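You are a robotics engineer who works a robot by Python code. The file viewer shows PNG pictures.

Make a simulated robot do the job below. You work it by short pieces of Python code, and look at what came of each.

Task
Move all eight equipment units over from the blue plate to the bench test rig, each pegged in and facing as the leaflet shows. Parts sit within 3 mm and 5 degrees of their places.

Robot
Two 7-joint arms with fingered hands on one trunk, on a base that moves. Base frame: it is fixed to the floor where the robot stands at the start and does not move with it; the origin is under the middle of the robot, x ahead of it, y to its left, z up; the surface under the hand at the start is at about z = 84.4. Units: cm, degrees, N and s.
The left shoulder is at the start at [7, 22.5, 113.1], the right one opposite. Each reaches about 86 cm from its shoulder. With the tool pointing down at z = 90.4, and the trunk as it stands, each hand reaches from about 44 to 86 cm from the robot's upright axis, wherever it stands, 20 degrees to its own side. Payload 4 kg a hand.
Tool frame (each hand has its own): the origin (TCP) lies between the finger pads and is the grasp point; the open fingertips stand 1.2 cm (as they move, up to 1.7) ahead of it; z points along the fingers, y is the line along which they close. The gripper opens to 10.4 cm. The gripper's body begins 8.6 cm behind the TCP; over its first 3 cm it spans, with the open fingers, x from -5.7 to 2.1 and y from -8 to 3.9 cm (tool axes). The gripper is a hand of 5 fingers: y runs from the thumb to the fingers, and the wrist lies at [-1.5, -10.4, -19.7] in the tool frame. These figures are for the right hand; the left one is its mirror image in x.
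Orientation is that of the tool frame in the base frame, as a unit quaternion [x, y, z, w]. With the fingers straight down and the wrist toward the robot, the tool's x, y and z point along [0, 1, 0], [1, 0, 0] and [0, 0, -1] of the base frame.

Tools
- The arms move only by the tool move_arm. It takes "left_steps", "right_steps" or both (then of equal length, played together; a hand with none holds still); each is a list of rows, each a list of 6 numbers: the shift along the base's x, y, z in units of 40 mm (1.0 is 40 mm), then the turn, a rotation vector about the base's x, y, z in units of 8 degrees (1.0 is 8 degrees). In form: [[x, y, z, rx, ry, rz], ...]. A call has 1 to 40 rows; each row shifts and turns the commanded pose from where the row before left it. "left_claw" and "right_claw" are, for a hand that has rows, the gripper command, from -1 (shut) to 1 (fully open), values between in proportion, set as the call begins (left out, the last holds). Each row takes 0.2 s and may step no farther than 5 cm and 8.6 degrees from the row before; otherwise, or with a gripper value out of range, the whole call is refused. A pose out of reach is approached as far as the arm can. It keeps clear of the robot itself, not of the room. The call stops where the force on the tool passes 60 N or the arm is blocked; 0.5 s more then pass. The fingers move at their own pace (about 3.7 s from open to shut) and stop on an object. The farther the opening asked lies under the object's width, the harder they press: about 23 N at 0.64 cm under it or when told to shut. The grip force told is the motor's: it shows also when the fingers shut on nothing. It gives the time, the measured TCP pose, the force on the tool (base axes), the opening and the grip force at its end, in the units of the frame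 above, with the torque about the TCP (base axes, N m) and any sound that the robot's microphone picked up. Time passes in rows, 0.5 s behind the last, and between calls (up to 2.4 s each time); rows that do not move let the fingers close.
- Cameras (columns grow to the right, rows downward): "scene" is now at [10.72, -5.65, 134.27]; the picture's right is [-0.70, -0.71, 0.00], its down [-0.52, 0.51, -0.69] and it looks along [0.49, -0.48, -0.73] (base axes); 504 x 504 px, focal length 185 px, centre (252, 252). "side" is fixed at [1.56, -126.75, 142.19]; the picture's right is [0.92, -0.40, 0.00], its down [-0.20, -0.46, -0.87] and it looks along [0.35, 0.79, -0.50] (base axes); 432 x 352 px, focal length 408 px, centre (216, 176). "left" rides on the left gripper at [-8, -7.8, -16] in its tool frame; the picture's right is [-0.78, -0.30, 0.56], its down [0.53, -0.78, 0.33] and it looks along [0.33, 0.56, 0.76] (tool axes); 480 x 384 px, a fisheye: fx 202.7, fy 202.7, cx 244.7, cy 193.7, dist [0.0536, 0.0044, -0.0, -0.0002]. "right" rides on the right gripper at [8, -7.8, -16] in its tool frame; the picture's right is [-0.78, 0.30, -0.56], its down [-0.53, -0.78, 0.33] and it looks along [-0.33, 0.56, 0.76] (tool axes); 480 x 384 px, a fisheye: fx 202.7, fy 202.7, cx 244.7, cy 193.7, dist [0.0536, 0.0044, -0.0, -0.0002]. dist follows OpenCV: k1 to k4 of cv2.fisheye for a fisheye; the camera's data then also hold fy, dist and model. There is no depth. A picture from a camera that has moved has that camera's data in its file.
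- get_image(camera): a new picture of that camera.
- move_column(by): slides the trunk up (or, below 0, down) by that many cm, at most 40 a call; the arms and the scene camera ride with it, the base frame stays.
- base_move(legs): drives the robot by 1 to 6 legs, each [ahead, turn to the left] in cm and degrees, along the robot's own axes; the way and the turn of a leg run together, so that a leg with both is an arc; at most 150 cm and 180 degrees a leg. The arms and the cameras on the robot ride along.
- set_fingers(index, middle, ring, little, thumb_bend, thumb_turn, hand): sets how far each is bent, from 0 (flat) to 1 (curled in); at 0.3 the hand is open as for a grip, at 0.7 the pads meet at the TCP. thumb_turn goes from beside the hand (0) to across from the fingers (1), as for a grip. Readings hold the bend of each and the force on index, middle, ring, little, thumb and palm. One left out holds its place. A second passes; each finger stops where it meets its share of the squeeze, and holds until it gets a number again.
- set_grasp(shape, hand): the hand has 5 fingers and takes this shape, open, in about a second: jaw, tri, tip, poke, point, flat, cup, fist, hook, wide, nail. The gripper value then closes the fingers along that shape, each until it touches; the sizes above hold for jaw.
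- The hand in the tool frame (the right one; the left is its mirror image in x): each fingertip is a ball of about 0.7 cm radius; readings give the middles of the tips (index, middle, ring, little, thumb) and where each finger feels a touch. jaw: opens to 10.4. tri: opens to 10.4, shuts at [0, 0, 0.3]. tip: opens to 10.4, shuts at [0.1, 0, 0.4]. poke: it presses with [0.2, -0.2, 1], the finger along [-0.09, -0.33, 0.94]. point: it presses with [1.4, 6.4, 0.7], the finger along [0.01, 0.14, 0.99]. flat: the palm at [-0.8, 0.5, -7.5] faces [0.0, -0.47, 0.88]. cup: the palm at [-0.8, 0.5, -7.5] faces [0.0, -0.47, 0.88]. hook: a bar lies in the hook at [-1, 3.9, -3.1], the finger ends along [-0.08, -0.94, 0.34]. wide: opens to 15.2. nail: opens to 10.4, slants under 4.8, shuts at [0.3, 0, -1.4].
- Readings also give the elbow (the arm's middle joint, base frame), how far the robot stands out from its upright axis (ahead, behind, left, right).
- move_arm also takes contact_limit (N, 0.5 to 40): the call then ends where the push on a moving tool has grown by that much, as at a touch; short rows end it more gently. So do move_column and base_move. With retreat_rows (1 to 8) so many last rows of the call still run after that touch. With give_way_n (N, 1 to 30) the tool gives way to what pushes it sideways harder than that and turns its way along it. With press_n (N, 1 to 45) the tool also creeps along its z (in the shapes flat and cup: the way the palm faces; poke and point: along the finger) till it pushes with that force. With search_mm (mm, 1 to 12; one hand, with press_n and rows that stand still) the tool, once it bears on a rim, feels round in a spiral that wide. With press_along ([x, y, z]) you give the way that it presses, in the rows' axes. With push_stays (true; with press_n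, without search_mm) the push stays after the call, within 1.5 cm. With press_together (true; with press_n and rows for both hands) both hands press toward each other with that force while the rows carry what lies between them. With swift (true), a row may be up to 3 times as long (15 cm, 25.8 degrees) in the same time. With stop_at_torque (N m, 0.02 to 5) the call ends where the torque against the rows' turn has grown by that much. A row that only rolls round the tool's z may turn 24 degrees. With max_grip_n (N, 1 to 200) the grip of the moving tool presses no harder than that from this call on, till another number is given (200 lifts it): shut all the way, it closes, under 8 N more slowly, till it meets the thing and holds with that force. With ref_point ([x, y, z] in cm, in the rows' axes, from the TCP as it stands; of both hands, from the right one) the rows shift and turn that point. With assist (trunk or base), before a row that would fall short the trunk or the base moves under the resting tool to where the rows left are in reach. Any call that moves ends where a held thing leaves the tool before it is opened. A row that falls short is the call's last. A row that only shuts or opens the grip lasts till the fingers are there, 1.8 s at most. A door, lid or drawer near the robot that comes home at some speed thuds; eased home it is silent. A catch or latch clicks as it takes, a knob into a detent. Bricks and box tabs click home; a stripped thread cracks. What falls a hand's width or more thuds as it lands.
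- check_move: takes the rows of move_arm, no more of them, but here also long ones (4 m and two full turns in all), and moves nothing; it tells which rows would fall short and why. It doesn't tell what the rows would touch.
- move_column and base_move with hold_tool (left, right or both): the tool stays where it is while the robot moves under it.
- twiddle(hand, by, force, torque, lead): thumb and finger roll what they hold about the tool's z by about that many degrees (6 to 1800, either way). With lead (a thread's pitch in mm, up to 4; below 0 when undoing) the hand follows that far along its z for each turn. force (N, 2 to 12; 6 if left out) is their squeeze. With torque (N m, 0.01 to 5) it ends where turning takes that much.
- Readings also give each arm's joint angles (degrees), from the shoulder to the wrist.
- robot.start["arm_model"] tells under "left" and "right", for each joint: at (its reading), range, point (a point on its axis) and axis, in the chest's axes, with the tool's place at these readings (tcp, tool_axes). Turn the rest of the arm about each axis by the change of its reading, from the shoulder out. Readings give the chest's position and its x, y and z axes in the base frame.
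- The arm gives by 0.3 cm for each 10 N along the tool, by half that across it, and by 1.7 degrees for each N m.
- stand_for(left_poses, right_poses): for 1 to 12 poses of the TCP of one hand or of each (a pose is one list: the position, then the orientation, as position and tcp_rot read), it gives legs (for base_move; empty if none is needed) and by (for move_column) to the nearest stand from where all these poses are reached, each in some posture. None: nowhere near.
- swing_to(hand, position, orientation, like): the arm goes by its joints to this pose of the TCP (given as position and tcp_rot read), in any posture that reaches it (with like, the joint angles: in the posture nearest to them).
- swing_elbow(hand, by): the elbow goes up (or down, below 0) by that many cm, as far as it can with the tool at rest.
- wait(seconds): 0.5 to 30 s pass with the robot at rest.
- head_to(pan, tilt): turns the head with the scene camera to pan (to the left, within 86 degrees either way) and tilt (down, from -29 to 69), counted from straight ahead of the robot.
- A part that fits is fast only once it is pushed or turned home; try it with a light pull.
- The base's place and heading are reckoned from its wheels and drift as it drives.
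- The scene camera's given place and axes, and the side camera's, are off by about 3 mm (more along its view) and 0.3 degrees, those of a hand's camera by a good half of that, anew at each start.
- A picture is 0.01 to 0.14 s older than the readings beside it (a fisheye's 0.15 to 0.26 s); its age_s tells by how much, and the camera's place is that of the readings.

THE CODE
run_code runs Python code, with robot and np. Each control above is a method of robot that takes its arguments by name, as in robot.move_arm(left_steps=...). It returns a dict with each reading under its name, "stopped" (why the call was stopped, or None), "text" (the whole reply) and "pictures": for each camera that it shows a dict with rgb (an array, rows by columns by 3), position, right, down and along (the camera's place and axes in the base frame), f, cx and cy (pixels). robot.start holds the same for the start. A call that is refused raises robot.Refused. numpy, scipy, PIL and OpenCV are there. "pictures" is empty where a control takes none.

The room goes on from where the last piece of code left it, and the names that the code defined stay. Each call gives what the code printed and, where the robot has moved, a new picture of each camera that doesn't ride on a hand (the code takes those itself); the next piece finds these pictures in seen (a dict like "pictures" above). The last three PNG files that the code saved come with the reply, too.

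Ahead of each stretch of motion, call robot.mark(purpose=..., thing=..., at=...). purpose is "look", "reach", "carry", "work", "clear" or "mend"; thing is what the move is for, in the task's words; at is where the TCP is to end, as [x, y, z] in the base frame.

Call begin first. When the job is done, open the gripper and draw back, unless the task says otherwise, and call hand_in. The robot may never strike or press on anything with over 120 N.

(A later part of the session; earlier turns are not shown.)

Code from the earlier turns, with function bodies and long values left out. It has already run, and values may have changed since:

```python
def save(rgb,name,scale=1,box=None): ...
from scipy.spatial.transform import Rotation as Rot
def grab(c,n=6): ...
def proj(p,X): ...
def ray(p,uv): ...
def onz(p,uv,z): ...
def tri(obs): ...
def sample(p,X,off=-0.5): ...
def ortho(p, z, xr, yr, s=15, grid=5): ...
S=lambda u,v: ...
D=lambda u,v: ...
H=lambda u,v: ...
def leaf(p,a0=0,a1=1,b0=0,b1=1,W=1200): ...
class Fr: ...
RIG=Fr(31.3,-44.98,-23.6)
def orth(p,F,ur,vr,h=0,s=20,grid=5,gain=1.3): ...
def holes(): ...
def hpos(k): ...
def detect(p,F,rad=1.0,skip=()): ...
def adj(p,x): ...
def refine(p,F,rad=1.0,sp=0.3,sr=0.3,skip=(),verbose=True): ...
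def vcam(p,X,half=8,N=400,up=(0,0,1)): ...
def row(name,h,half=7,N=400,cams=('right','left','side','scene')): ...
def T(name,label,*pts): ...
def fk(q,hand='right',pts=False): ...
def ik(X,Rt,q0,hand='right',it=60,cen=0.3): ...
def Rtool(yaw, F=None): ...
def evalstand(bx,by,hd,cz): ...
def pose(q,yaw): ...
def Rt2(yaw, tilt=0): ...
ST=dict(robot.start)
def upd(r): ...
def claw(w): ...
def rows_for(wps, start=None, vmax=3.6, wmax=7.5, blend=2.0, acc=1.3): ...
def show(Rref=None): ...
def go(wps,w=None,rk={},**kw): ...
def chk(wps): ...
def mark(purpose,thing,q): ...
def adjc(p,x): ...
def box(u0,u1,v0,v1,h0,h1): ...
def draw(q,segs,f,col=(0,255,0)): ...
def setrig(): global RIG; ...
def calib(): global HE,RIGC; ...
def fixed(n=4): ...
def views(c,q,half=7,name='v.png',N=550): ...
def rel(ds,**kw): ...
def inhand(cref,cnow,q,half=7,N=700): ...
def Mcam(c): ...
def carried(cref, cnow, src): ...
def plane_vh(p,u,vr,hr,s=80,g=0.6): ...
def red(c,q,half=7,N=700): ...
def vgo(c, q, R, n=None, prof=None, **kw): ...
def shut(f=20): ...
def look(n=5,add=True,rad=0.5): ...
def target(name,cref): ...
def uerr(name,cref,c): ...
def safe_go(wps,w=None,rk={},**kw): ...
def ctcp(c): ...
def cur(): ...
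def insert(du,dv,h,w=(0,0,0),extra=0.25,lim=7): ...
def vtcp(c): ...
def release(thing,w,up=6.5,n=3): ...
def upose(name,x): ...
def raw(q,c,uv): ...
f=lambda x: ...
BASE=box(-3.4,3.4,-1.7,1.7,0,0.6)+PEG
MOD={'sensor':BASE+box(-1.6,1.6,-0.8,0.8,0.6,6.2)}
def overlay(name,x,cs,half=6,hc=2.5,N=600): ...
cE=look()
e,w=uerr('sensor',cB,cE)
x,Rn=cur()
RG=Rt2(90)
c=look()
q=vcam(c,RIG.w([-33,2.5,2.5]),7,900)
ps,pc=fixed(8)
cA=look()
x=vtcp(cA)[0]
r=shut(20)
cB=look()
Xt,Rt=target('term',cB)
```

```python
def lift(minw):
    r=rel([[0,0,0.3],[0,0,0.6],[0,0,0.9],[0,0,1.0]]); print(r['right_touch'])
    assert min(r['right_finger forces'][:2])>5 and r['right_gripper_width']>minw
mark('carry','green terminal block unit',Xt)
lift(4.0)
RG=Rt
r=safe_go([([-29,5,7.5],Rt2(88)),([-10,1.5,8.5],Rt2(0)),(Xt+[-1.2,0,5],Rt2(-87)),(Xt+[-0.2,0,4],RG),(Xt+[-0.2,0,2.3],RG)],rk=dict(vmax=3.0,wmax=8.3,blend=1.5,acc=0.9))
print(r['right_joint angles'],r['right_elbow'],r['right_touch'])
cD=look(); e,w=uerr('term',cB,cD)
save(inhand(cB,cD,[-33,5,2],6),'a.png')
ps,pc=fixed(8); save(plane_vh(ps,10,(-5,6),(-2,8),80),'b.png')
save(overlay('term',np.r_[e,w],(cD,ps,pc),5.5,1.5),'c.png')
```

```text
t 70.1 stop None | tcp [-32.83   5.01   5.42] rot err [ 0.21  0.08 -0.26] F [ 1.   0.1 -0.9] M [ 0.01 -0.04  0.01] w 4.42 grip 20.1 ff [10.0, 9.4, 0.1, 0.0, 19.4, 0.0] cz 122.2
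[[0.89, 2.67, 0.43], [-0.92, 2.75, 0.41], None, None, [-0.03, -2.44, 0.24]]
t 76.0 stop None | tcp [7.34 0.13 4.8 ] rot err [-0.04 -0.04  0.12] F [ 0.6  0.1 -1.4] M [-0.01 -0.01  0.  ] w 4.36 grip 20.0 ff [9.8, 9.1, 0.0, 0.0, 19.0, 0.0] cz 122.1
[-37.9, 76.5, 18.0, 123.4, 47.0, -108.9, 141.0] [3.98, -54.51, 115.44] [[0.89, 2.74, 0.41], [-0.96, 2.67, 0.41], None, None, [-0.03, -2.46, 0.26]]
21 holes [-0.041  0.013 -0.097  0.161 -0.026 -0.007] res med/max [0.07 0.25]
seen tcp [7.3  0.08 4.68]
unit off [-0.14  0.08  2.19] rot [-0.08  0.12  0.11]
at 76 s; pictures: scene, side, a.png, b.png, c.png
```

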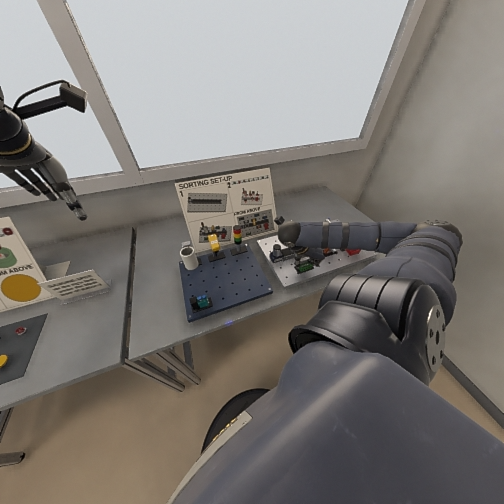

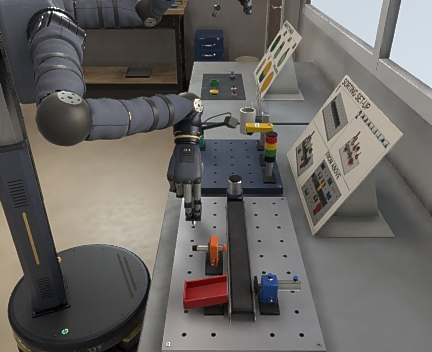

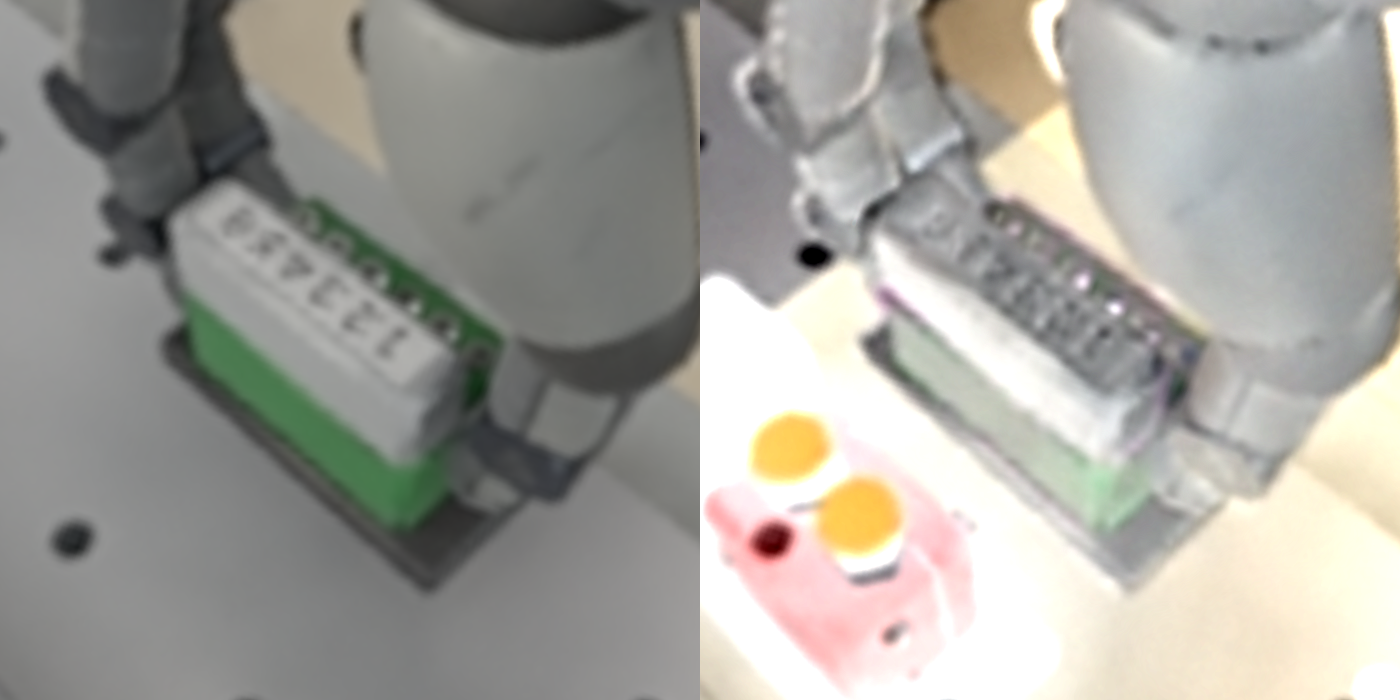

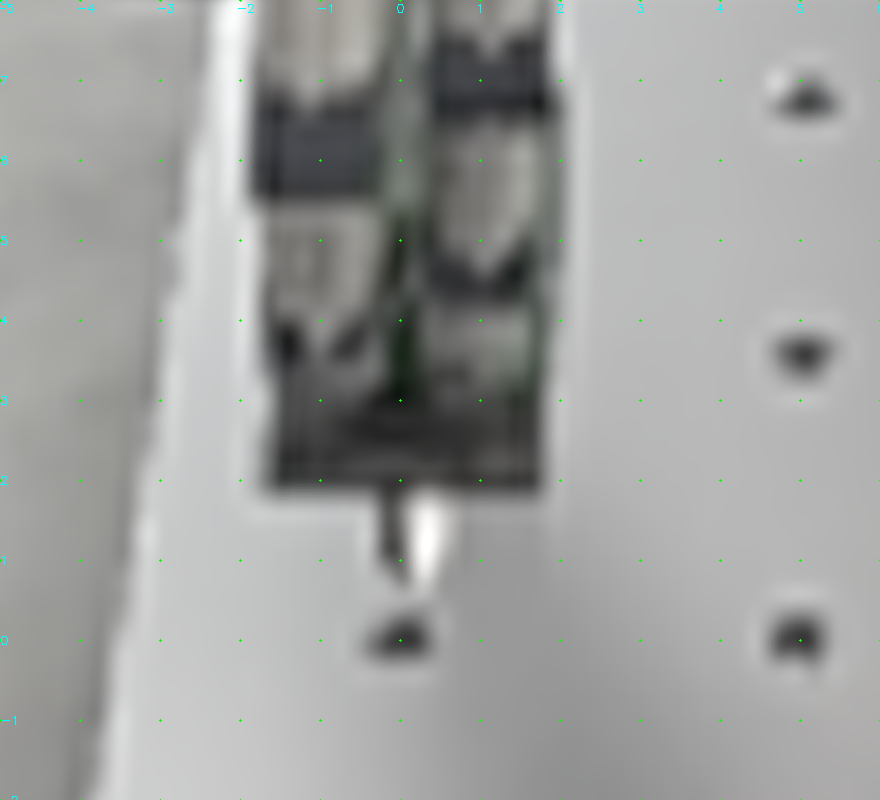

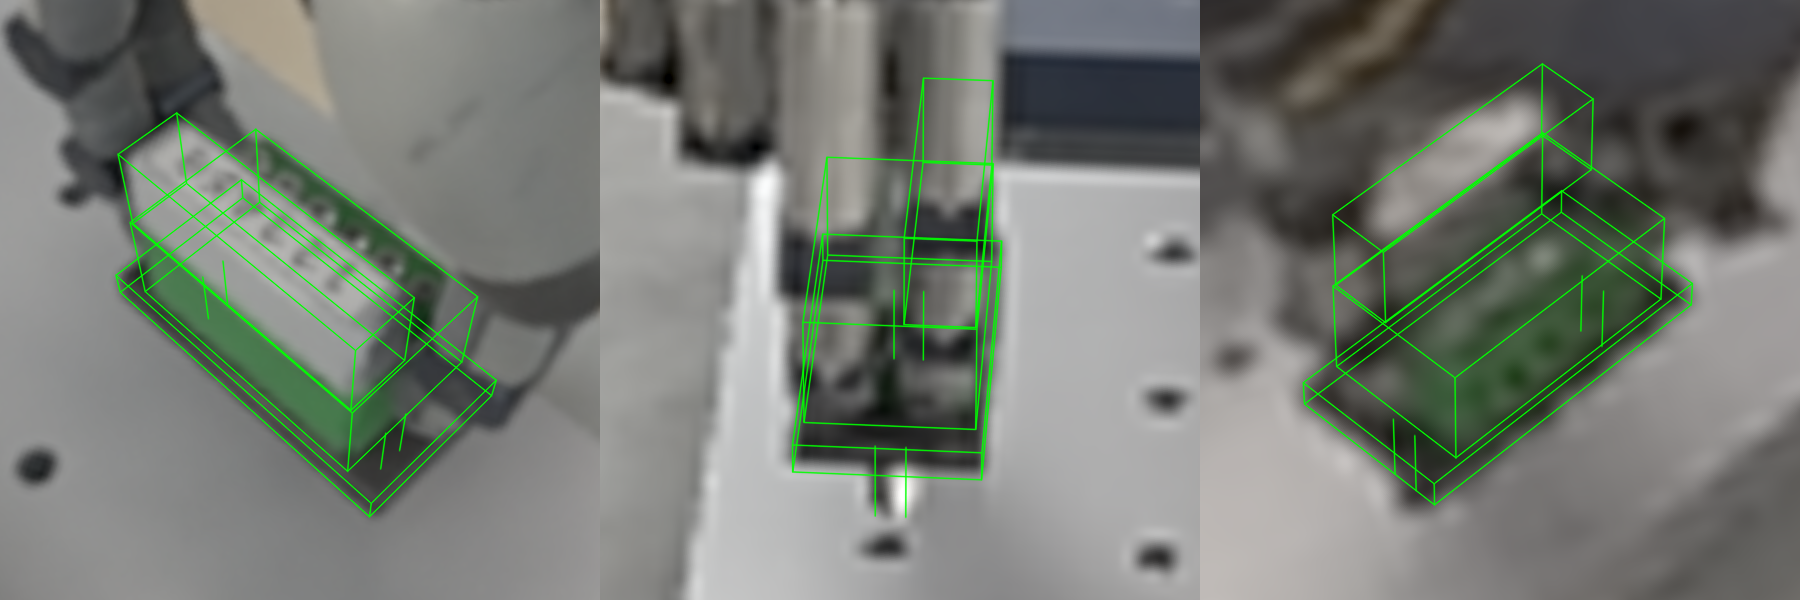

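```python
r=insert(0.17,-0.1,2.19,extra=0.5,lim=7)
cE=look(); e,w=uerr('term',cB,cE)
ps,pc=fixed(8)
save(overlay('term',np.zeros(6),(cE,ps,pc),5.5,1.5),'c.png')
```

```text
t 78.9 stop stopped in row 12 (right hand): the force on the tool changed by as much as was asked; the commanded pose now lies on the row's line, as far along as the tool got | tcp [ 7.56 -0.06  2.6 ] rot err [0.04 0.06 0.03] F [ 0.5 -0.3  1. ] M [ 0.02 -0.04  0.05] w 4.35 grip 20.0 ff [10.4, 9.7, 0.1, 0.0, 19.9, 0.0] cz 122.1
["stopped in row 12 (right hand): the force on the tool changed by as much as was asked; the commanded pose now lies on the row's line, as far along as the tool got"]
[[0.9, 2.53, 0.35], [-0.92, 2.76, 0.43], None, None, [0.04, -2.59, 0.22]]
19 holes [-0.005 -0.047 -0.072  0.13  -0.168  0.125] res med/max [0.06 0.22]
seen tcp [ 7.57 -0.01  2.49]
unit off [ 0.12  0.01 -0.  ] rot [0.14 0.24 0.16]
at 79 s; pictures: scene, side, c.png
```

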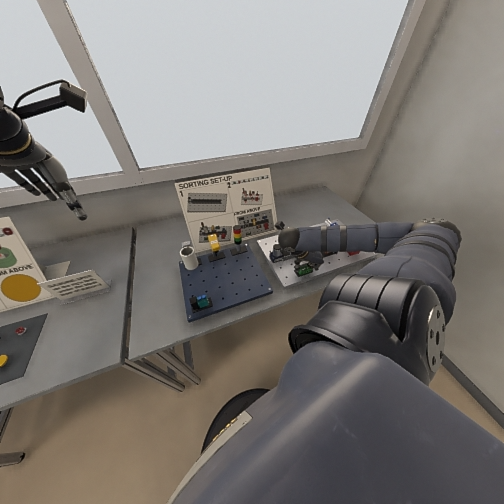

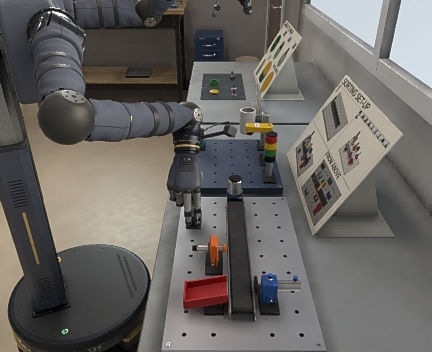

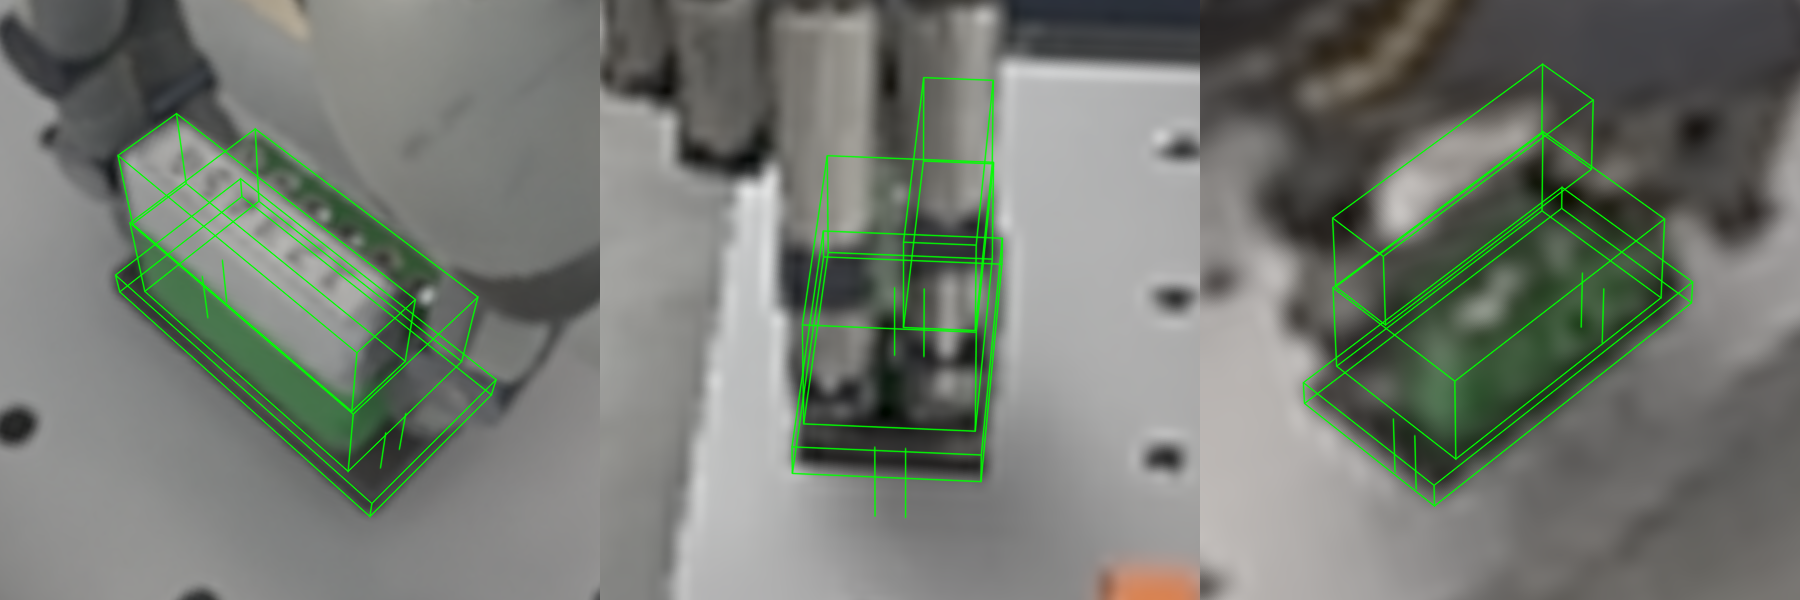

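```python
x=RIG.l(cur()[0]); mark('clear','green terminal block unit',x+[0,0,6])
rel([[0,0,0.03],[0,0,0]],right_claw=claw(6.6))
x,Rn=cur(); x=RIG.l(x)
RG=Rt2(90)
mark('reach','teal valve unit',[-33.3,0,3.1])
r=safe_go([(x+[0,0,6.5],Rn),([-12,1,10],Rt2(0)),([-32,0,9.5],Rt2(87)),([-33.15,0,8.5],RG),([-33.15,0,7.2],RG)],w=7.0,rk=dict(vmax=3.8,wmax=8.3,blend=1.5,acc=1.0))
print(r['right_joint angles'],r['right_elbow'],r['right_fingertips'])
c=look()
q=vcam(c,RIG.w([-33,0,2.5]),5,800)
draw(q,MOD['valve'],lambda a:RIG.w(a+[-33,0,0]))
save(np.hstack([q['rgb'],vcam(c,RIG.w([-33,0,2.5]),5,800)['rgb']]),'b.png')
ps,pc=fixed(8); save(plane_vh(ps,-30.5,(-4,5),(-1,10),80),'a.png')
```

```text
t 80.6 stop None | tcp [ 7.56 -0.05  2.57] rot err [0.03 0.15 0.03] F [-0.2  0.2  0.2] M [-0.01  0.02 -0.04] w 6.60 grip 0.1 ff [0.0, 0.0, 0.0, 0.0, 0.0, 0.0] cz 122.1
t 86.9 stop None | tcp [-33.17  -0.08   6.98] rot err [-0.09 -0.14  0.22] F [-0.2  0.1  0.1] M [ 0.01 -0.04 -0.03] w 6.95 grip 0.1 ff [0.0, 0.0, 0.1, 0.1, 0.0, 0.0] cz 122.0
[-56.2, 146.8, 20.4, 117.2, 20.7, 3.7, 75.0] [31.34, -40.04, 136.02] [[0.92, 4.2, 0.4], [-0.91, 4.19, 0.38], [-2.53, -0.72, -5.52], [-3.64, -0.84, -6.22], [0.03, -4.34, 0.3]]
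10 holes [-0.005  0.074 -0.022  0.04   0.018  0.113] res med/max [0.04 0.09]
seen tcp [-33.25  -0.14   6.95]
at 87 s; pictures: scene, side, b.png, a.png
```

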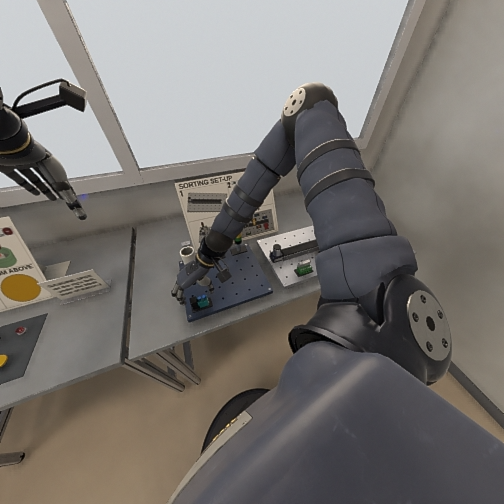

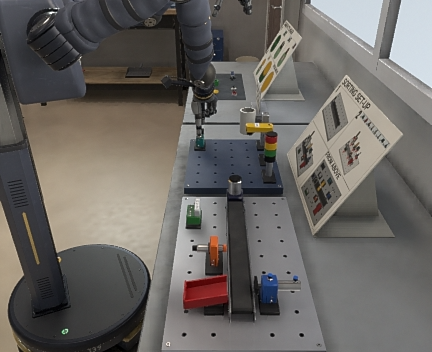

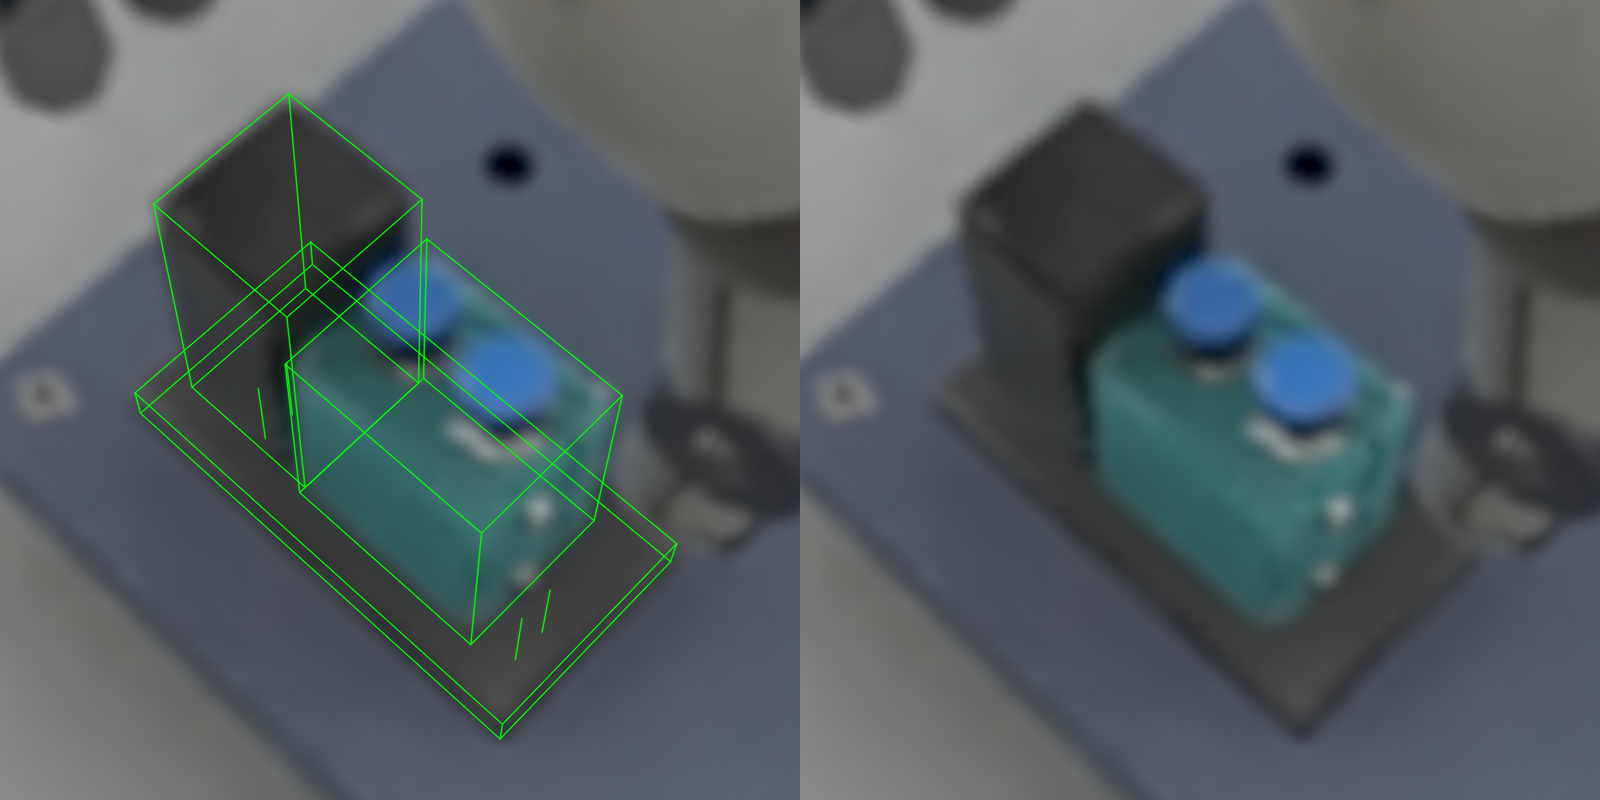

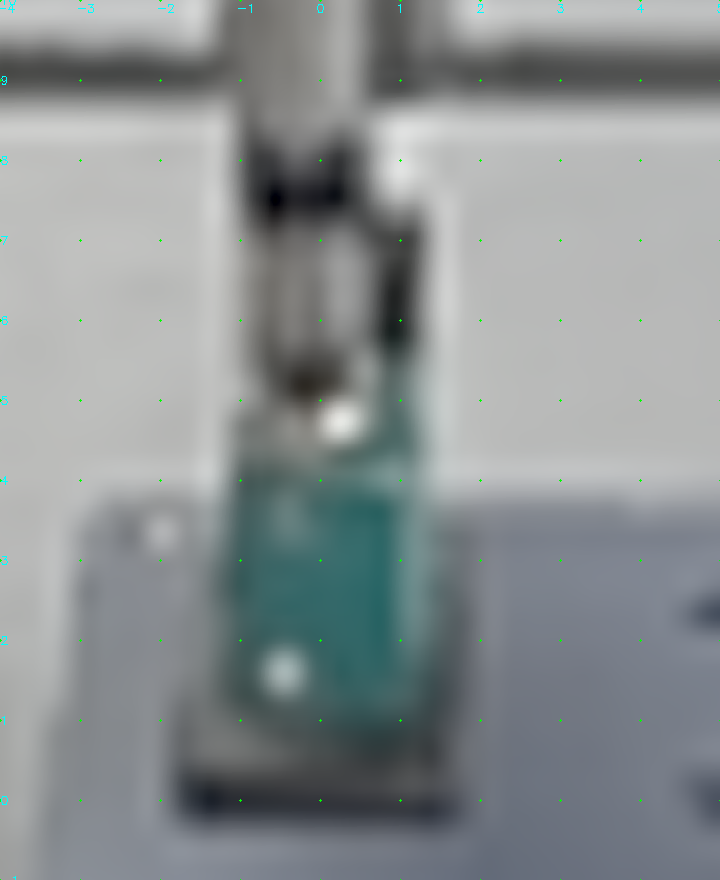

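```python
def chkrows(wps,**rk):
    rows=rows_for(wps,**rk); print(len(rows), robot.check_move(right_steps=rows[:40])['text'])
chkrows([([-33.3,0,3.1],RG),([-33.3,0,7],RG),([-29,0,9],Rt2(85)),([2,2,13],Rt2(-15)),([21.5,19,10.5],Rt2(-88)),([22.8,20,8],Rt2(-90)),([22.8,20,3.1],Rt2(-90))],vmax=3.4,wmax=8.3,blend=0.5)
```

```text
30 every row is in reach
right fingertips at the last pose, as now bent (base frame): [[39.8, -78.3, 87.0], [38.2, -77.5, 87.0], [38.7, -72.4, 93.0], [37.7, -71.9, 93.7], [42.4, -70.1, 87.2]]
at 87 s; pictures: scene, side
```

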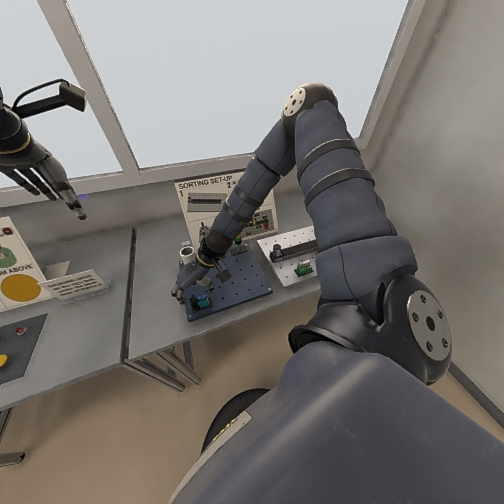

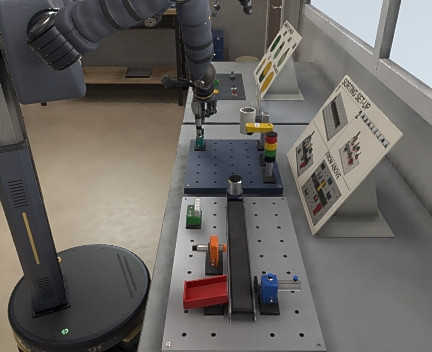

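```python
vgo(c,[-33.3,-0.02,3.1],RG,right_claw=claw(6.4),prof=[0.6,1.1,1.1,0.8,0.3])
print(ST['right_joint angles'])
cA=look(); x,Rv=vtcp(cA); print(np.round(np.degrees(Rot.from_matrix(Rv@RG.T).as_rotvec())@RIG.R,2))
ps,pc=fixed(8); save(plane_vh(ps,-29.5,(-4,5),(-1,7),80),'a.png')
```

```text
t 88.3 stop None | tcp [-33.23   0.25   3.31] rot err [-0.07 -0.16 -0.25] F [-0.5 -1.1  0.5] M [-0.03  0.03  0.01] w 6.41 grip 0.0 ff [0.0, 0.0, 0.0, 0.1, 0.1, 0.1] cz 122.0
[-64.3, 144.9, 23.9, 114.1, 19.3, 0.8, 72.5]
10 holes [-0.095  0.105 -0.024  0.084  0.088 -0.011] res med/max [0.05 0.12]
seen tcp [-33.3    0.1    3.27]
[-0.18 -0.12 -0.26]
at 88 s; pictures: scene, side, a.png
```

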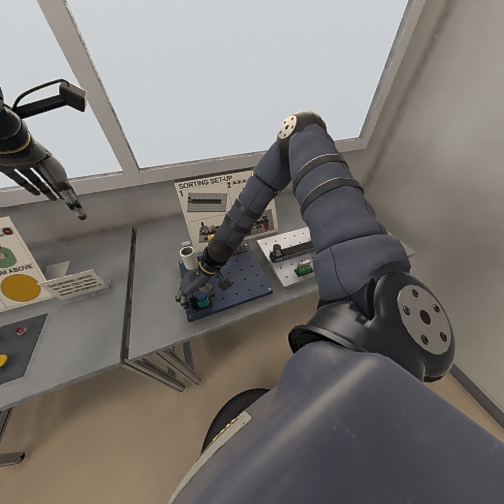

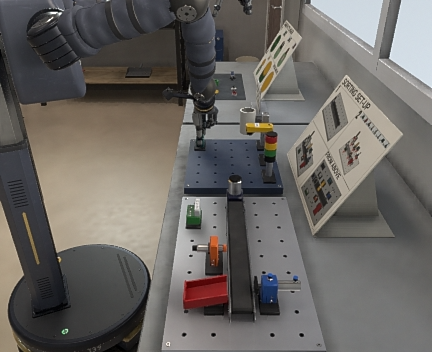

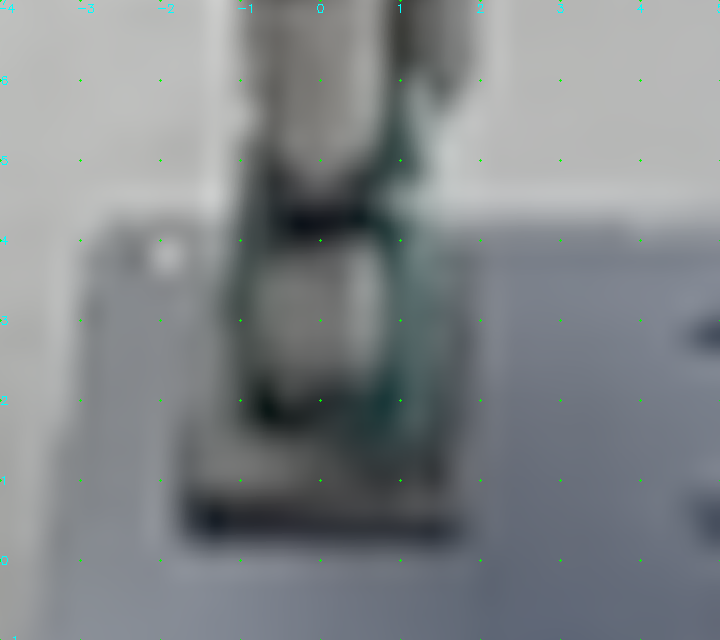

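```python
r=shut(18); print(r['right_fingertips'])
cB=look()
save(np.hstack([vcam(k,RIG.w([-33,0,2]),6,700)['rgb'] for k in (cA,cB)]),'a.png')
```

```text
t 89.8 stop None | tcp [-33.43   0.13   3.18] rot err [-0.09 -0.21 -0.32] F [ 0.   0.4 -0.2] M [0.01 0.   0.  ] w 4.71 grip 18.2 ff [8.8, 9.0, 0.0, 0.1, 16.6, 0.0] cz 122.0
[[0.92, 2.68, 0.36], [-0.89, 2.69, 0.44], None, None, [0.03, -2.7, 0.29]]
[[0.95, 3.16, 0.4], [-0.91, 3.19, 0.36], [-2.36, -0.65, -6.04], [-3.52, -0.68, -6.7], [0.02, -3.28, 0.34]]
10 holes [-0.039 -0.056  0.033  0.064  0.031  0.064] res med/max [0.06 0.12]
seen tcp [-33.38   0.1    3.21]
at 90 s; pictures: scene, side, a.png
```

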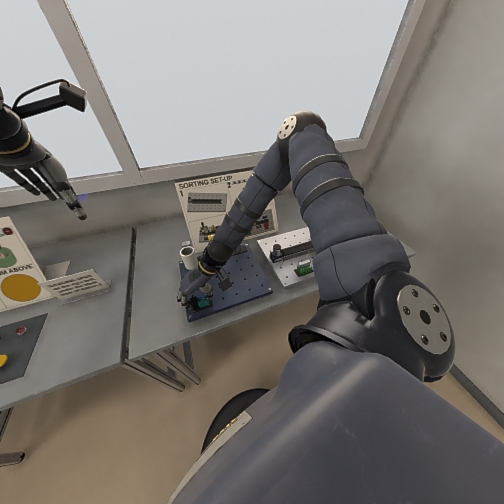

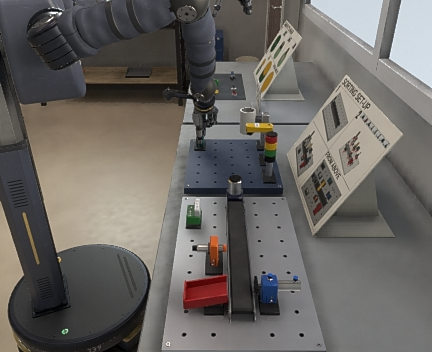

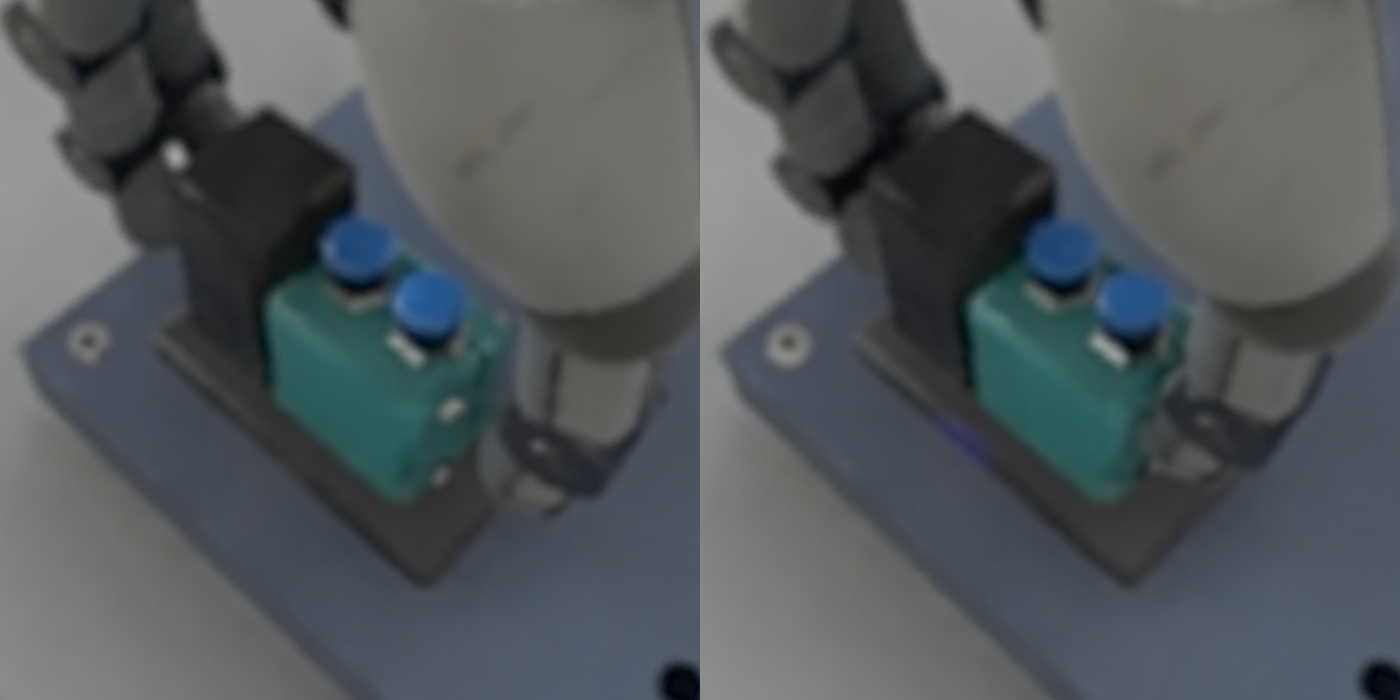

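```python
Xt,Rt=target('valve',cB); print(Xt)
mark('carry','teal valve unit',Xt)
lift(4.2)
RG=Rt
r=safe_go([([-30,1,9],Rt2(87)),([-1,7,14.5],Rt2(-8)),(Xt+[-1.8,-1.0,9],Rt2(-85)),(Xt+[-0.1,0,6],RG),(Xt+[-0.1,0,2.3],RG)],rk=dict(vmax=3.2,wmax=8.3,blend=1.5,acc=0.9))
print(r['right_joint angles'],r['right_elbow'],r['right_touch'])
cD=look(); e,w=uerr('valve',cB,cD)
save(inhand(cB,cD,[-33,0,2],6),'a.png')
ps,pc=fixed(8); save(plane_vh(ps,25,(14,25),(-2,8),80),'b.png')
save(overlay('valve',np.r_[e,w],(cD,ps,pc),5.5,1.5),'c.png')
```

```text
[22.88037671 19.90463201  3.20984789]
t 91.2 stop None | tcp [-33.29   0.17   6.08] rot err [-0.13 -0.16 -0.27] F [ 0.6  0.4 -0.2] M [ 0.01 -0.04 -0.02] w 4.58 grip 18.2 ff [8.9, 8.9, 0.0, 0.1, 17.6, 0.0] cz 122.0
[[0.87, 2.69, 0.43], [-0.9, 2.68, 0.33], None, None, [0.07, -2.7, 0.3]]
t 97.4 stop None | tcp [22.91 19.74  5.42] rot err [-0.1  -0.    0.13] F [-0.8 -0.2 -1. ] M [-0.01  0.01 -0.01] w 4.61 grip 18.3 ff [9.4, 8.6, 0.1, 0.0, 18.1, 0.0] cz 122.1
[-60.3, 118.0, 5.6, 63.9, 92.7, -57.7, 114.3] [21.61, -51.6, 128.22] [[0.8, 2.69, 0.38], [-0.9, 2.59, 0.43], None, None, [0.1, -2.77, 0.35]]
10 holes [ 0.027 -0.02  -0.124  0.06   0.049  0.022] res med/max [0.08 0.19]
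seen tcp [22.91 19.76  5.3 ]
unit off [ 0.03 -0.16  2.09] rot [-0.17  0.03  0.16]
at 97 s; pictures: scene, side, a.png, b.png, c.png
```

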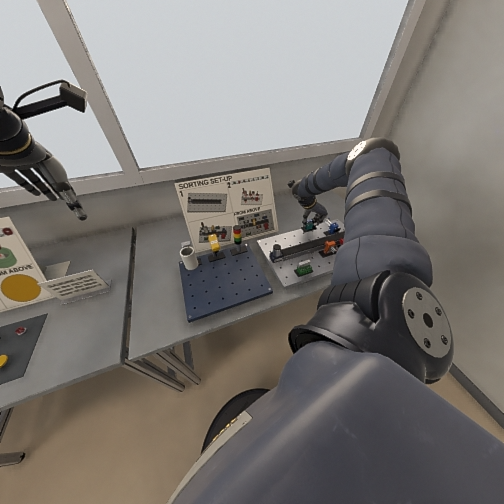

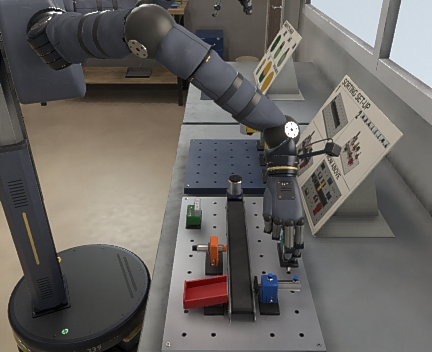

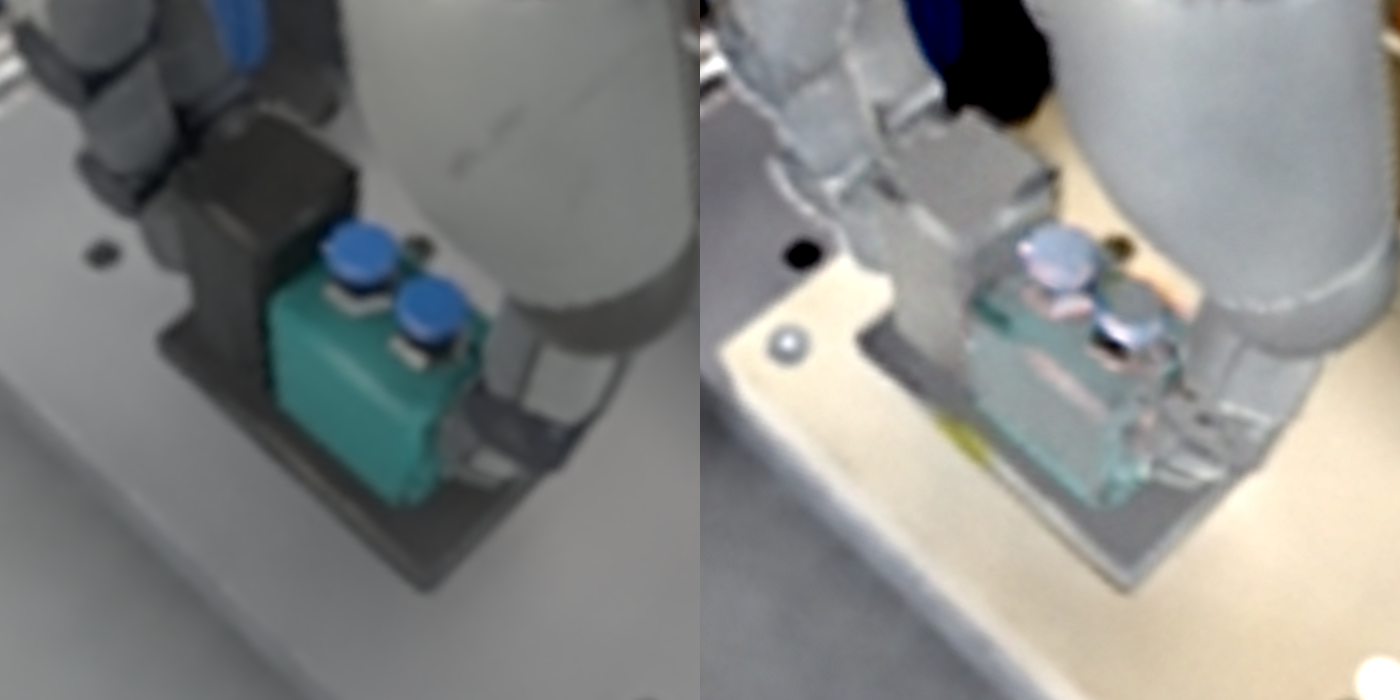

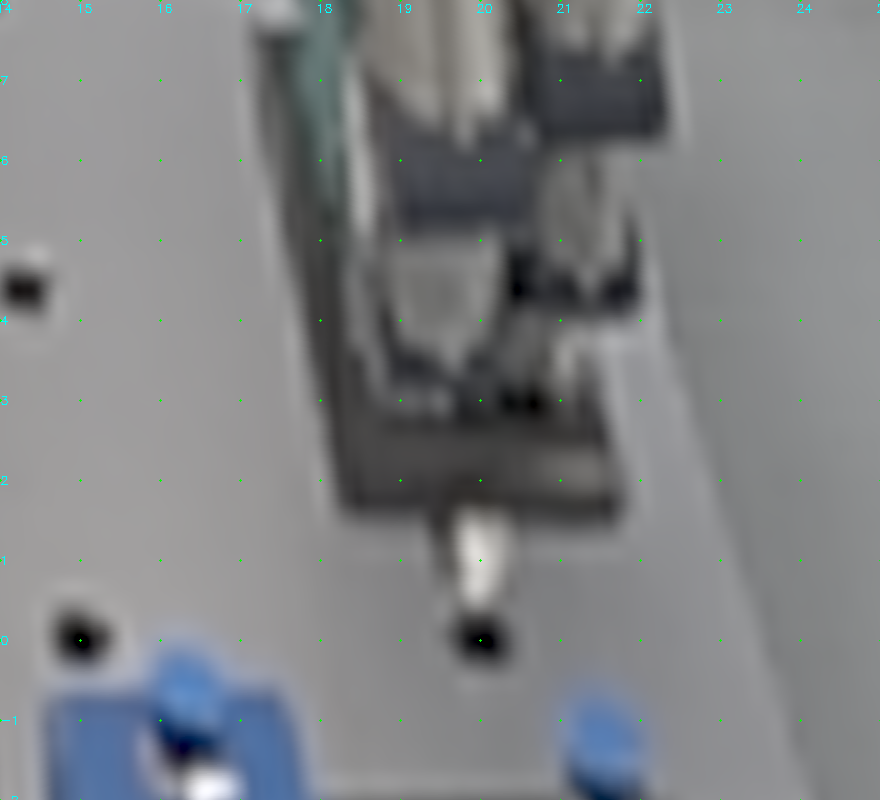

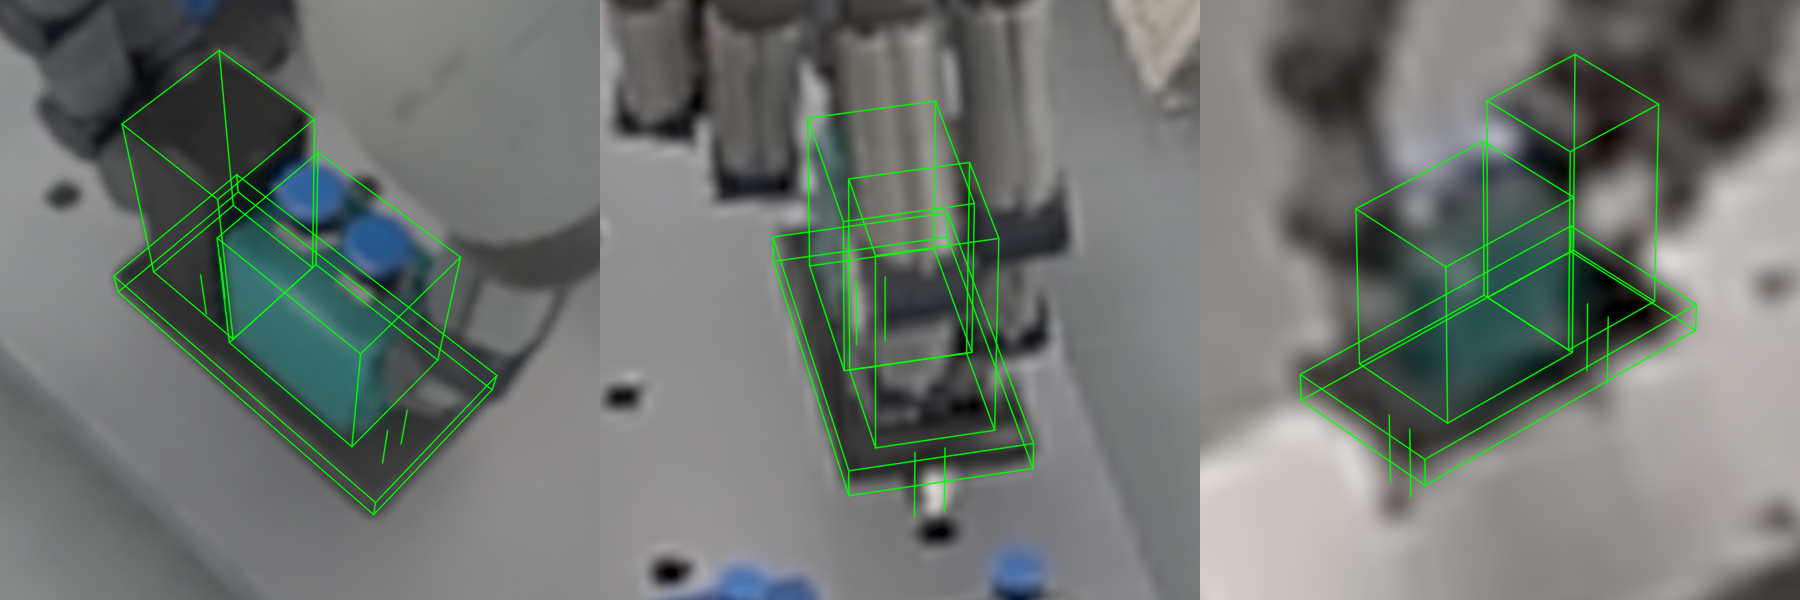

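```python
r=insert(0.0,0.14,2.09,extra=0.55,lim=7)
cE=look(); e,w=uerr('valve',cB,cE)
ps,pc=fixed(8)
save(overlay('valve',np.zeros(6),(cE,ps,pc),5.5,1.5),'c.png')
print(ST['right_joint angles'])
```

```text
t 99.3 stop stopped in row 7 (right hand): the force on the tool changed by as much as was asked; the commanded pose now lies on the row's line, as far along as the tool got | tcp [22.81 19.88  4.63] rot err [-0.11 -0.01  0.23] F [-0.4  0.   1.2] M [ 0.01  0.03 -0.03] w 4.61 grip 18.3 ff [9.0, 9.1, 0.0, 0.1, 18.3, 0.0] cz 122.1
["stopped in row 7 (right hand): the force on the tool changed by as much as was asked; the commanded pose now lies on the row's line, as far along as the tool got"]
[[0.82, 2.53, 0.44], [-0.94, 2.59, 0.36], None, None, [0.0, -2.78, 0.28]]
8 holes [ 0.205 -0.022 -0.044  0.041 -0.075  0.023] res med/max [0.09 0.15]
seen tcp [22.73 20.09  4.57]
unit off [-0.15  0.18  1.36] rot [-0.06  0.06  0.25]
[-63.1, 118.5, 7.0, 62.6, 93.5, -56.9, 114.3]
at 99 s; pictures: scene, side, c.png
```

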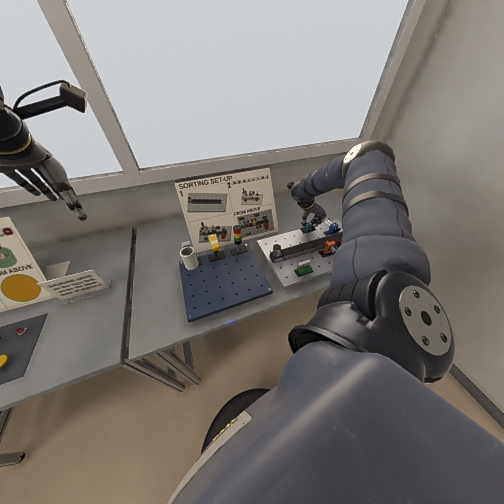

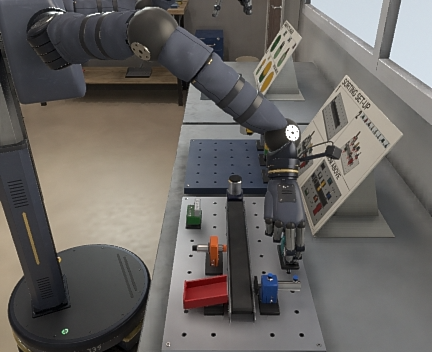

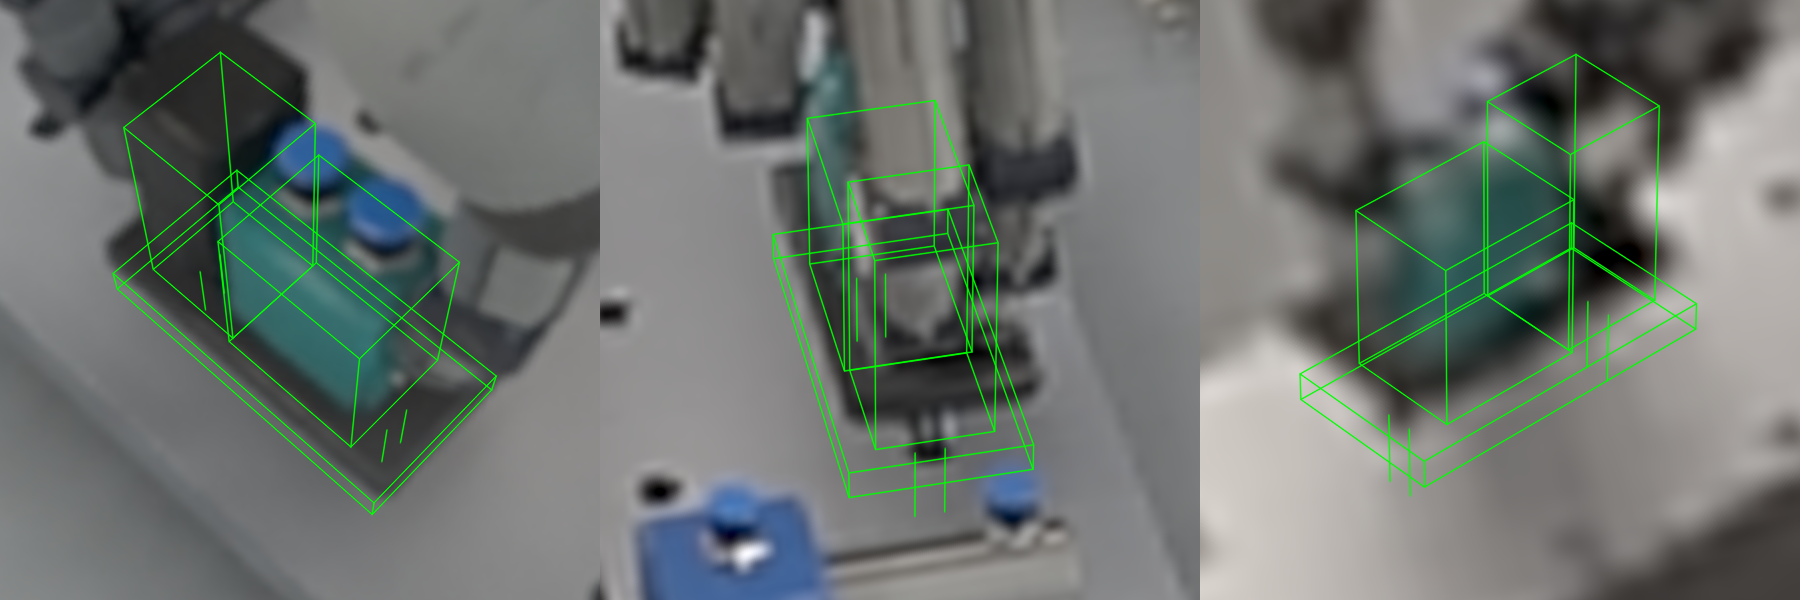

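```python
r=rel([[0.08,-0.07,0.04],[0.07,-0.06,0],[0,0,-0.1]]+[[0,0,-0.25]]*7+[[0,0,0]],contact_limit=6); print(r['right_touch'])
cE=look(); e,w=uerr('valve',cB,cE)
ps,pc=fixed(8)
save(overlay('valve',np.zeros(6),(cE,ps,pc),5.5,1.5),'c.png')
print(ST['right_joint angles'])
```

```text
t 101.7 stop None | tcp [23.04 19.78  3.21] rot err [ 0.08 -0.01  0.34] F [-0.1 -0.8  3.8] M [-0.01  0.05  0.01] w 4.59 grip 17.3 ff [8.8, 9.0, 0.0, 0.0, 18.0, 0.0] cz 122.0
[[0.81, 2.62, 0.46], [-0.87, 2.65, 0.4], None, None, [-0.03, -2.75, 0.27]]
8 holes [ 0.134 -0.009 -0.05   0.064  0.06  -0.122] res med/max [0.1  0.19]
seen tcp [22.97 19.87  3.16]
unit off [ 0.08 -0.03 -0.05] rot [-0.    0.03  0.22]
[-66.2, 122.1, 1.9, 61.2, 100.2, -51.6, 114.2]
at 102 s; pictures: scene, side, c.png
```

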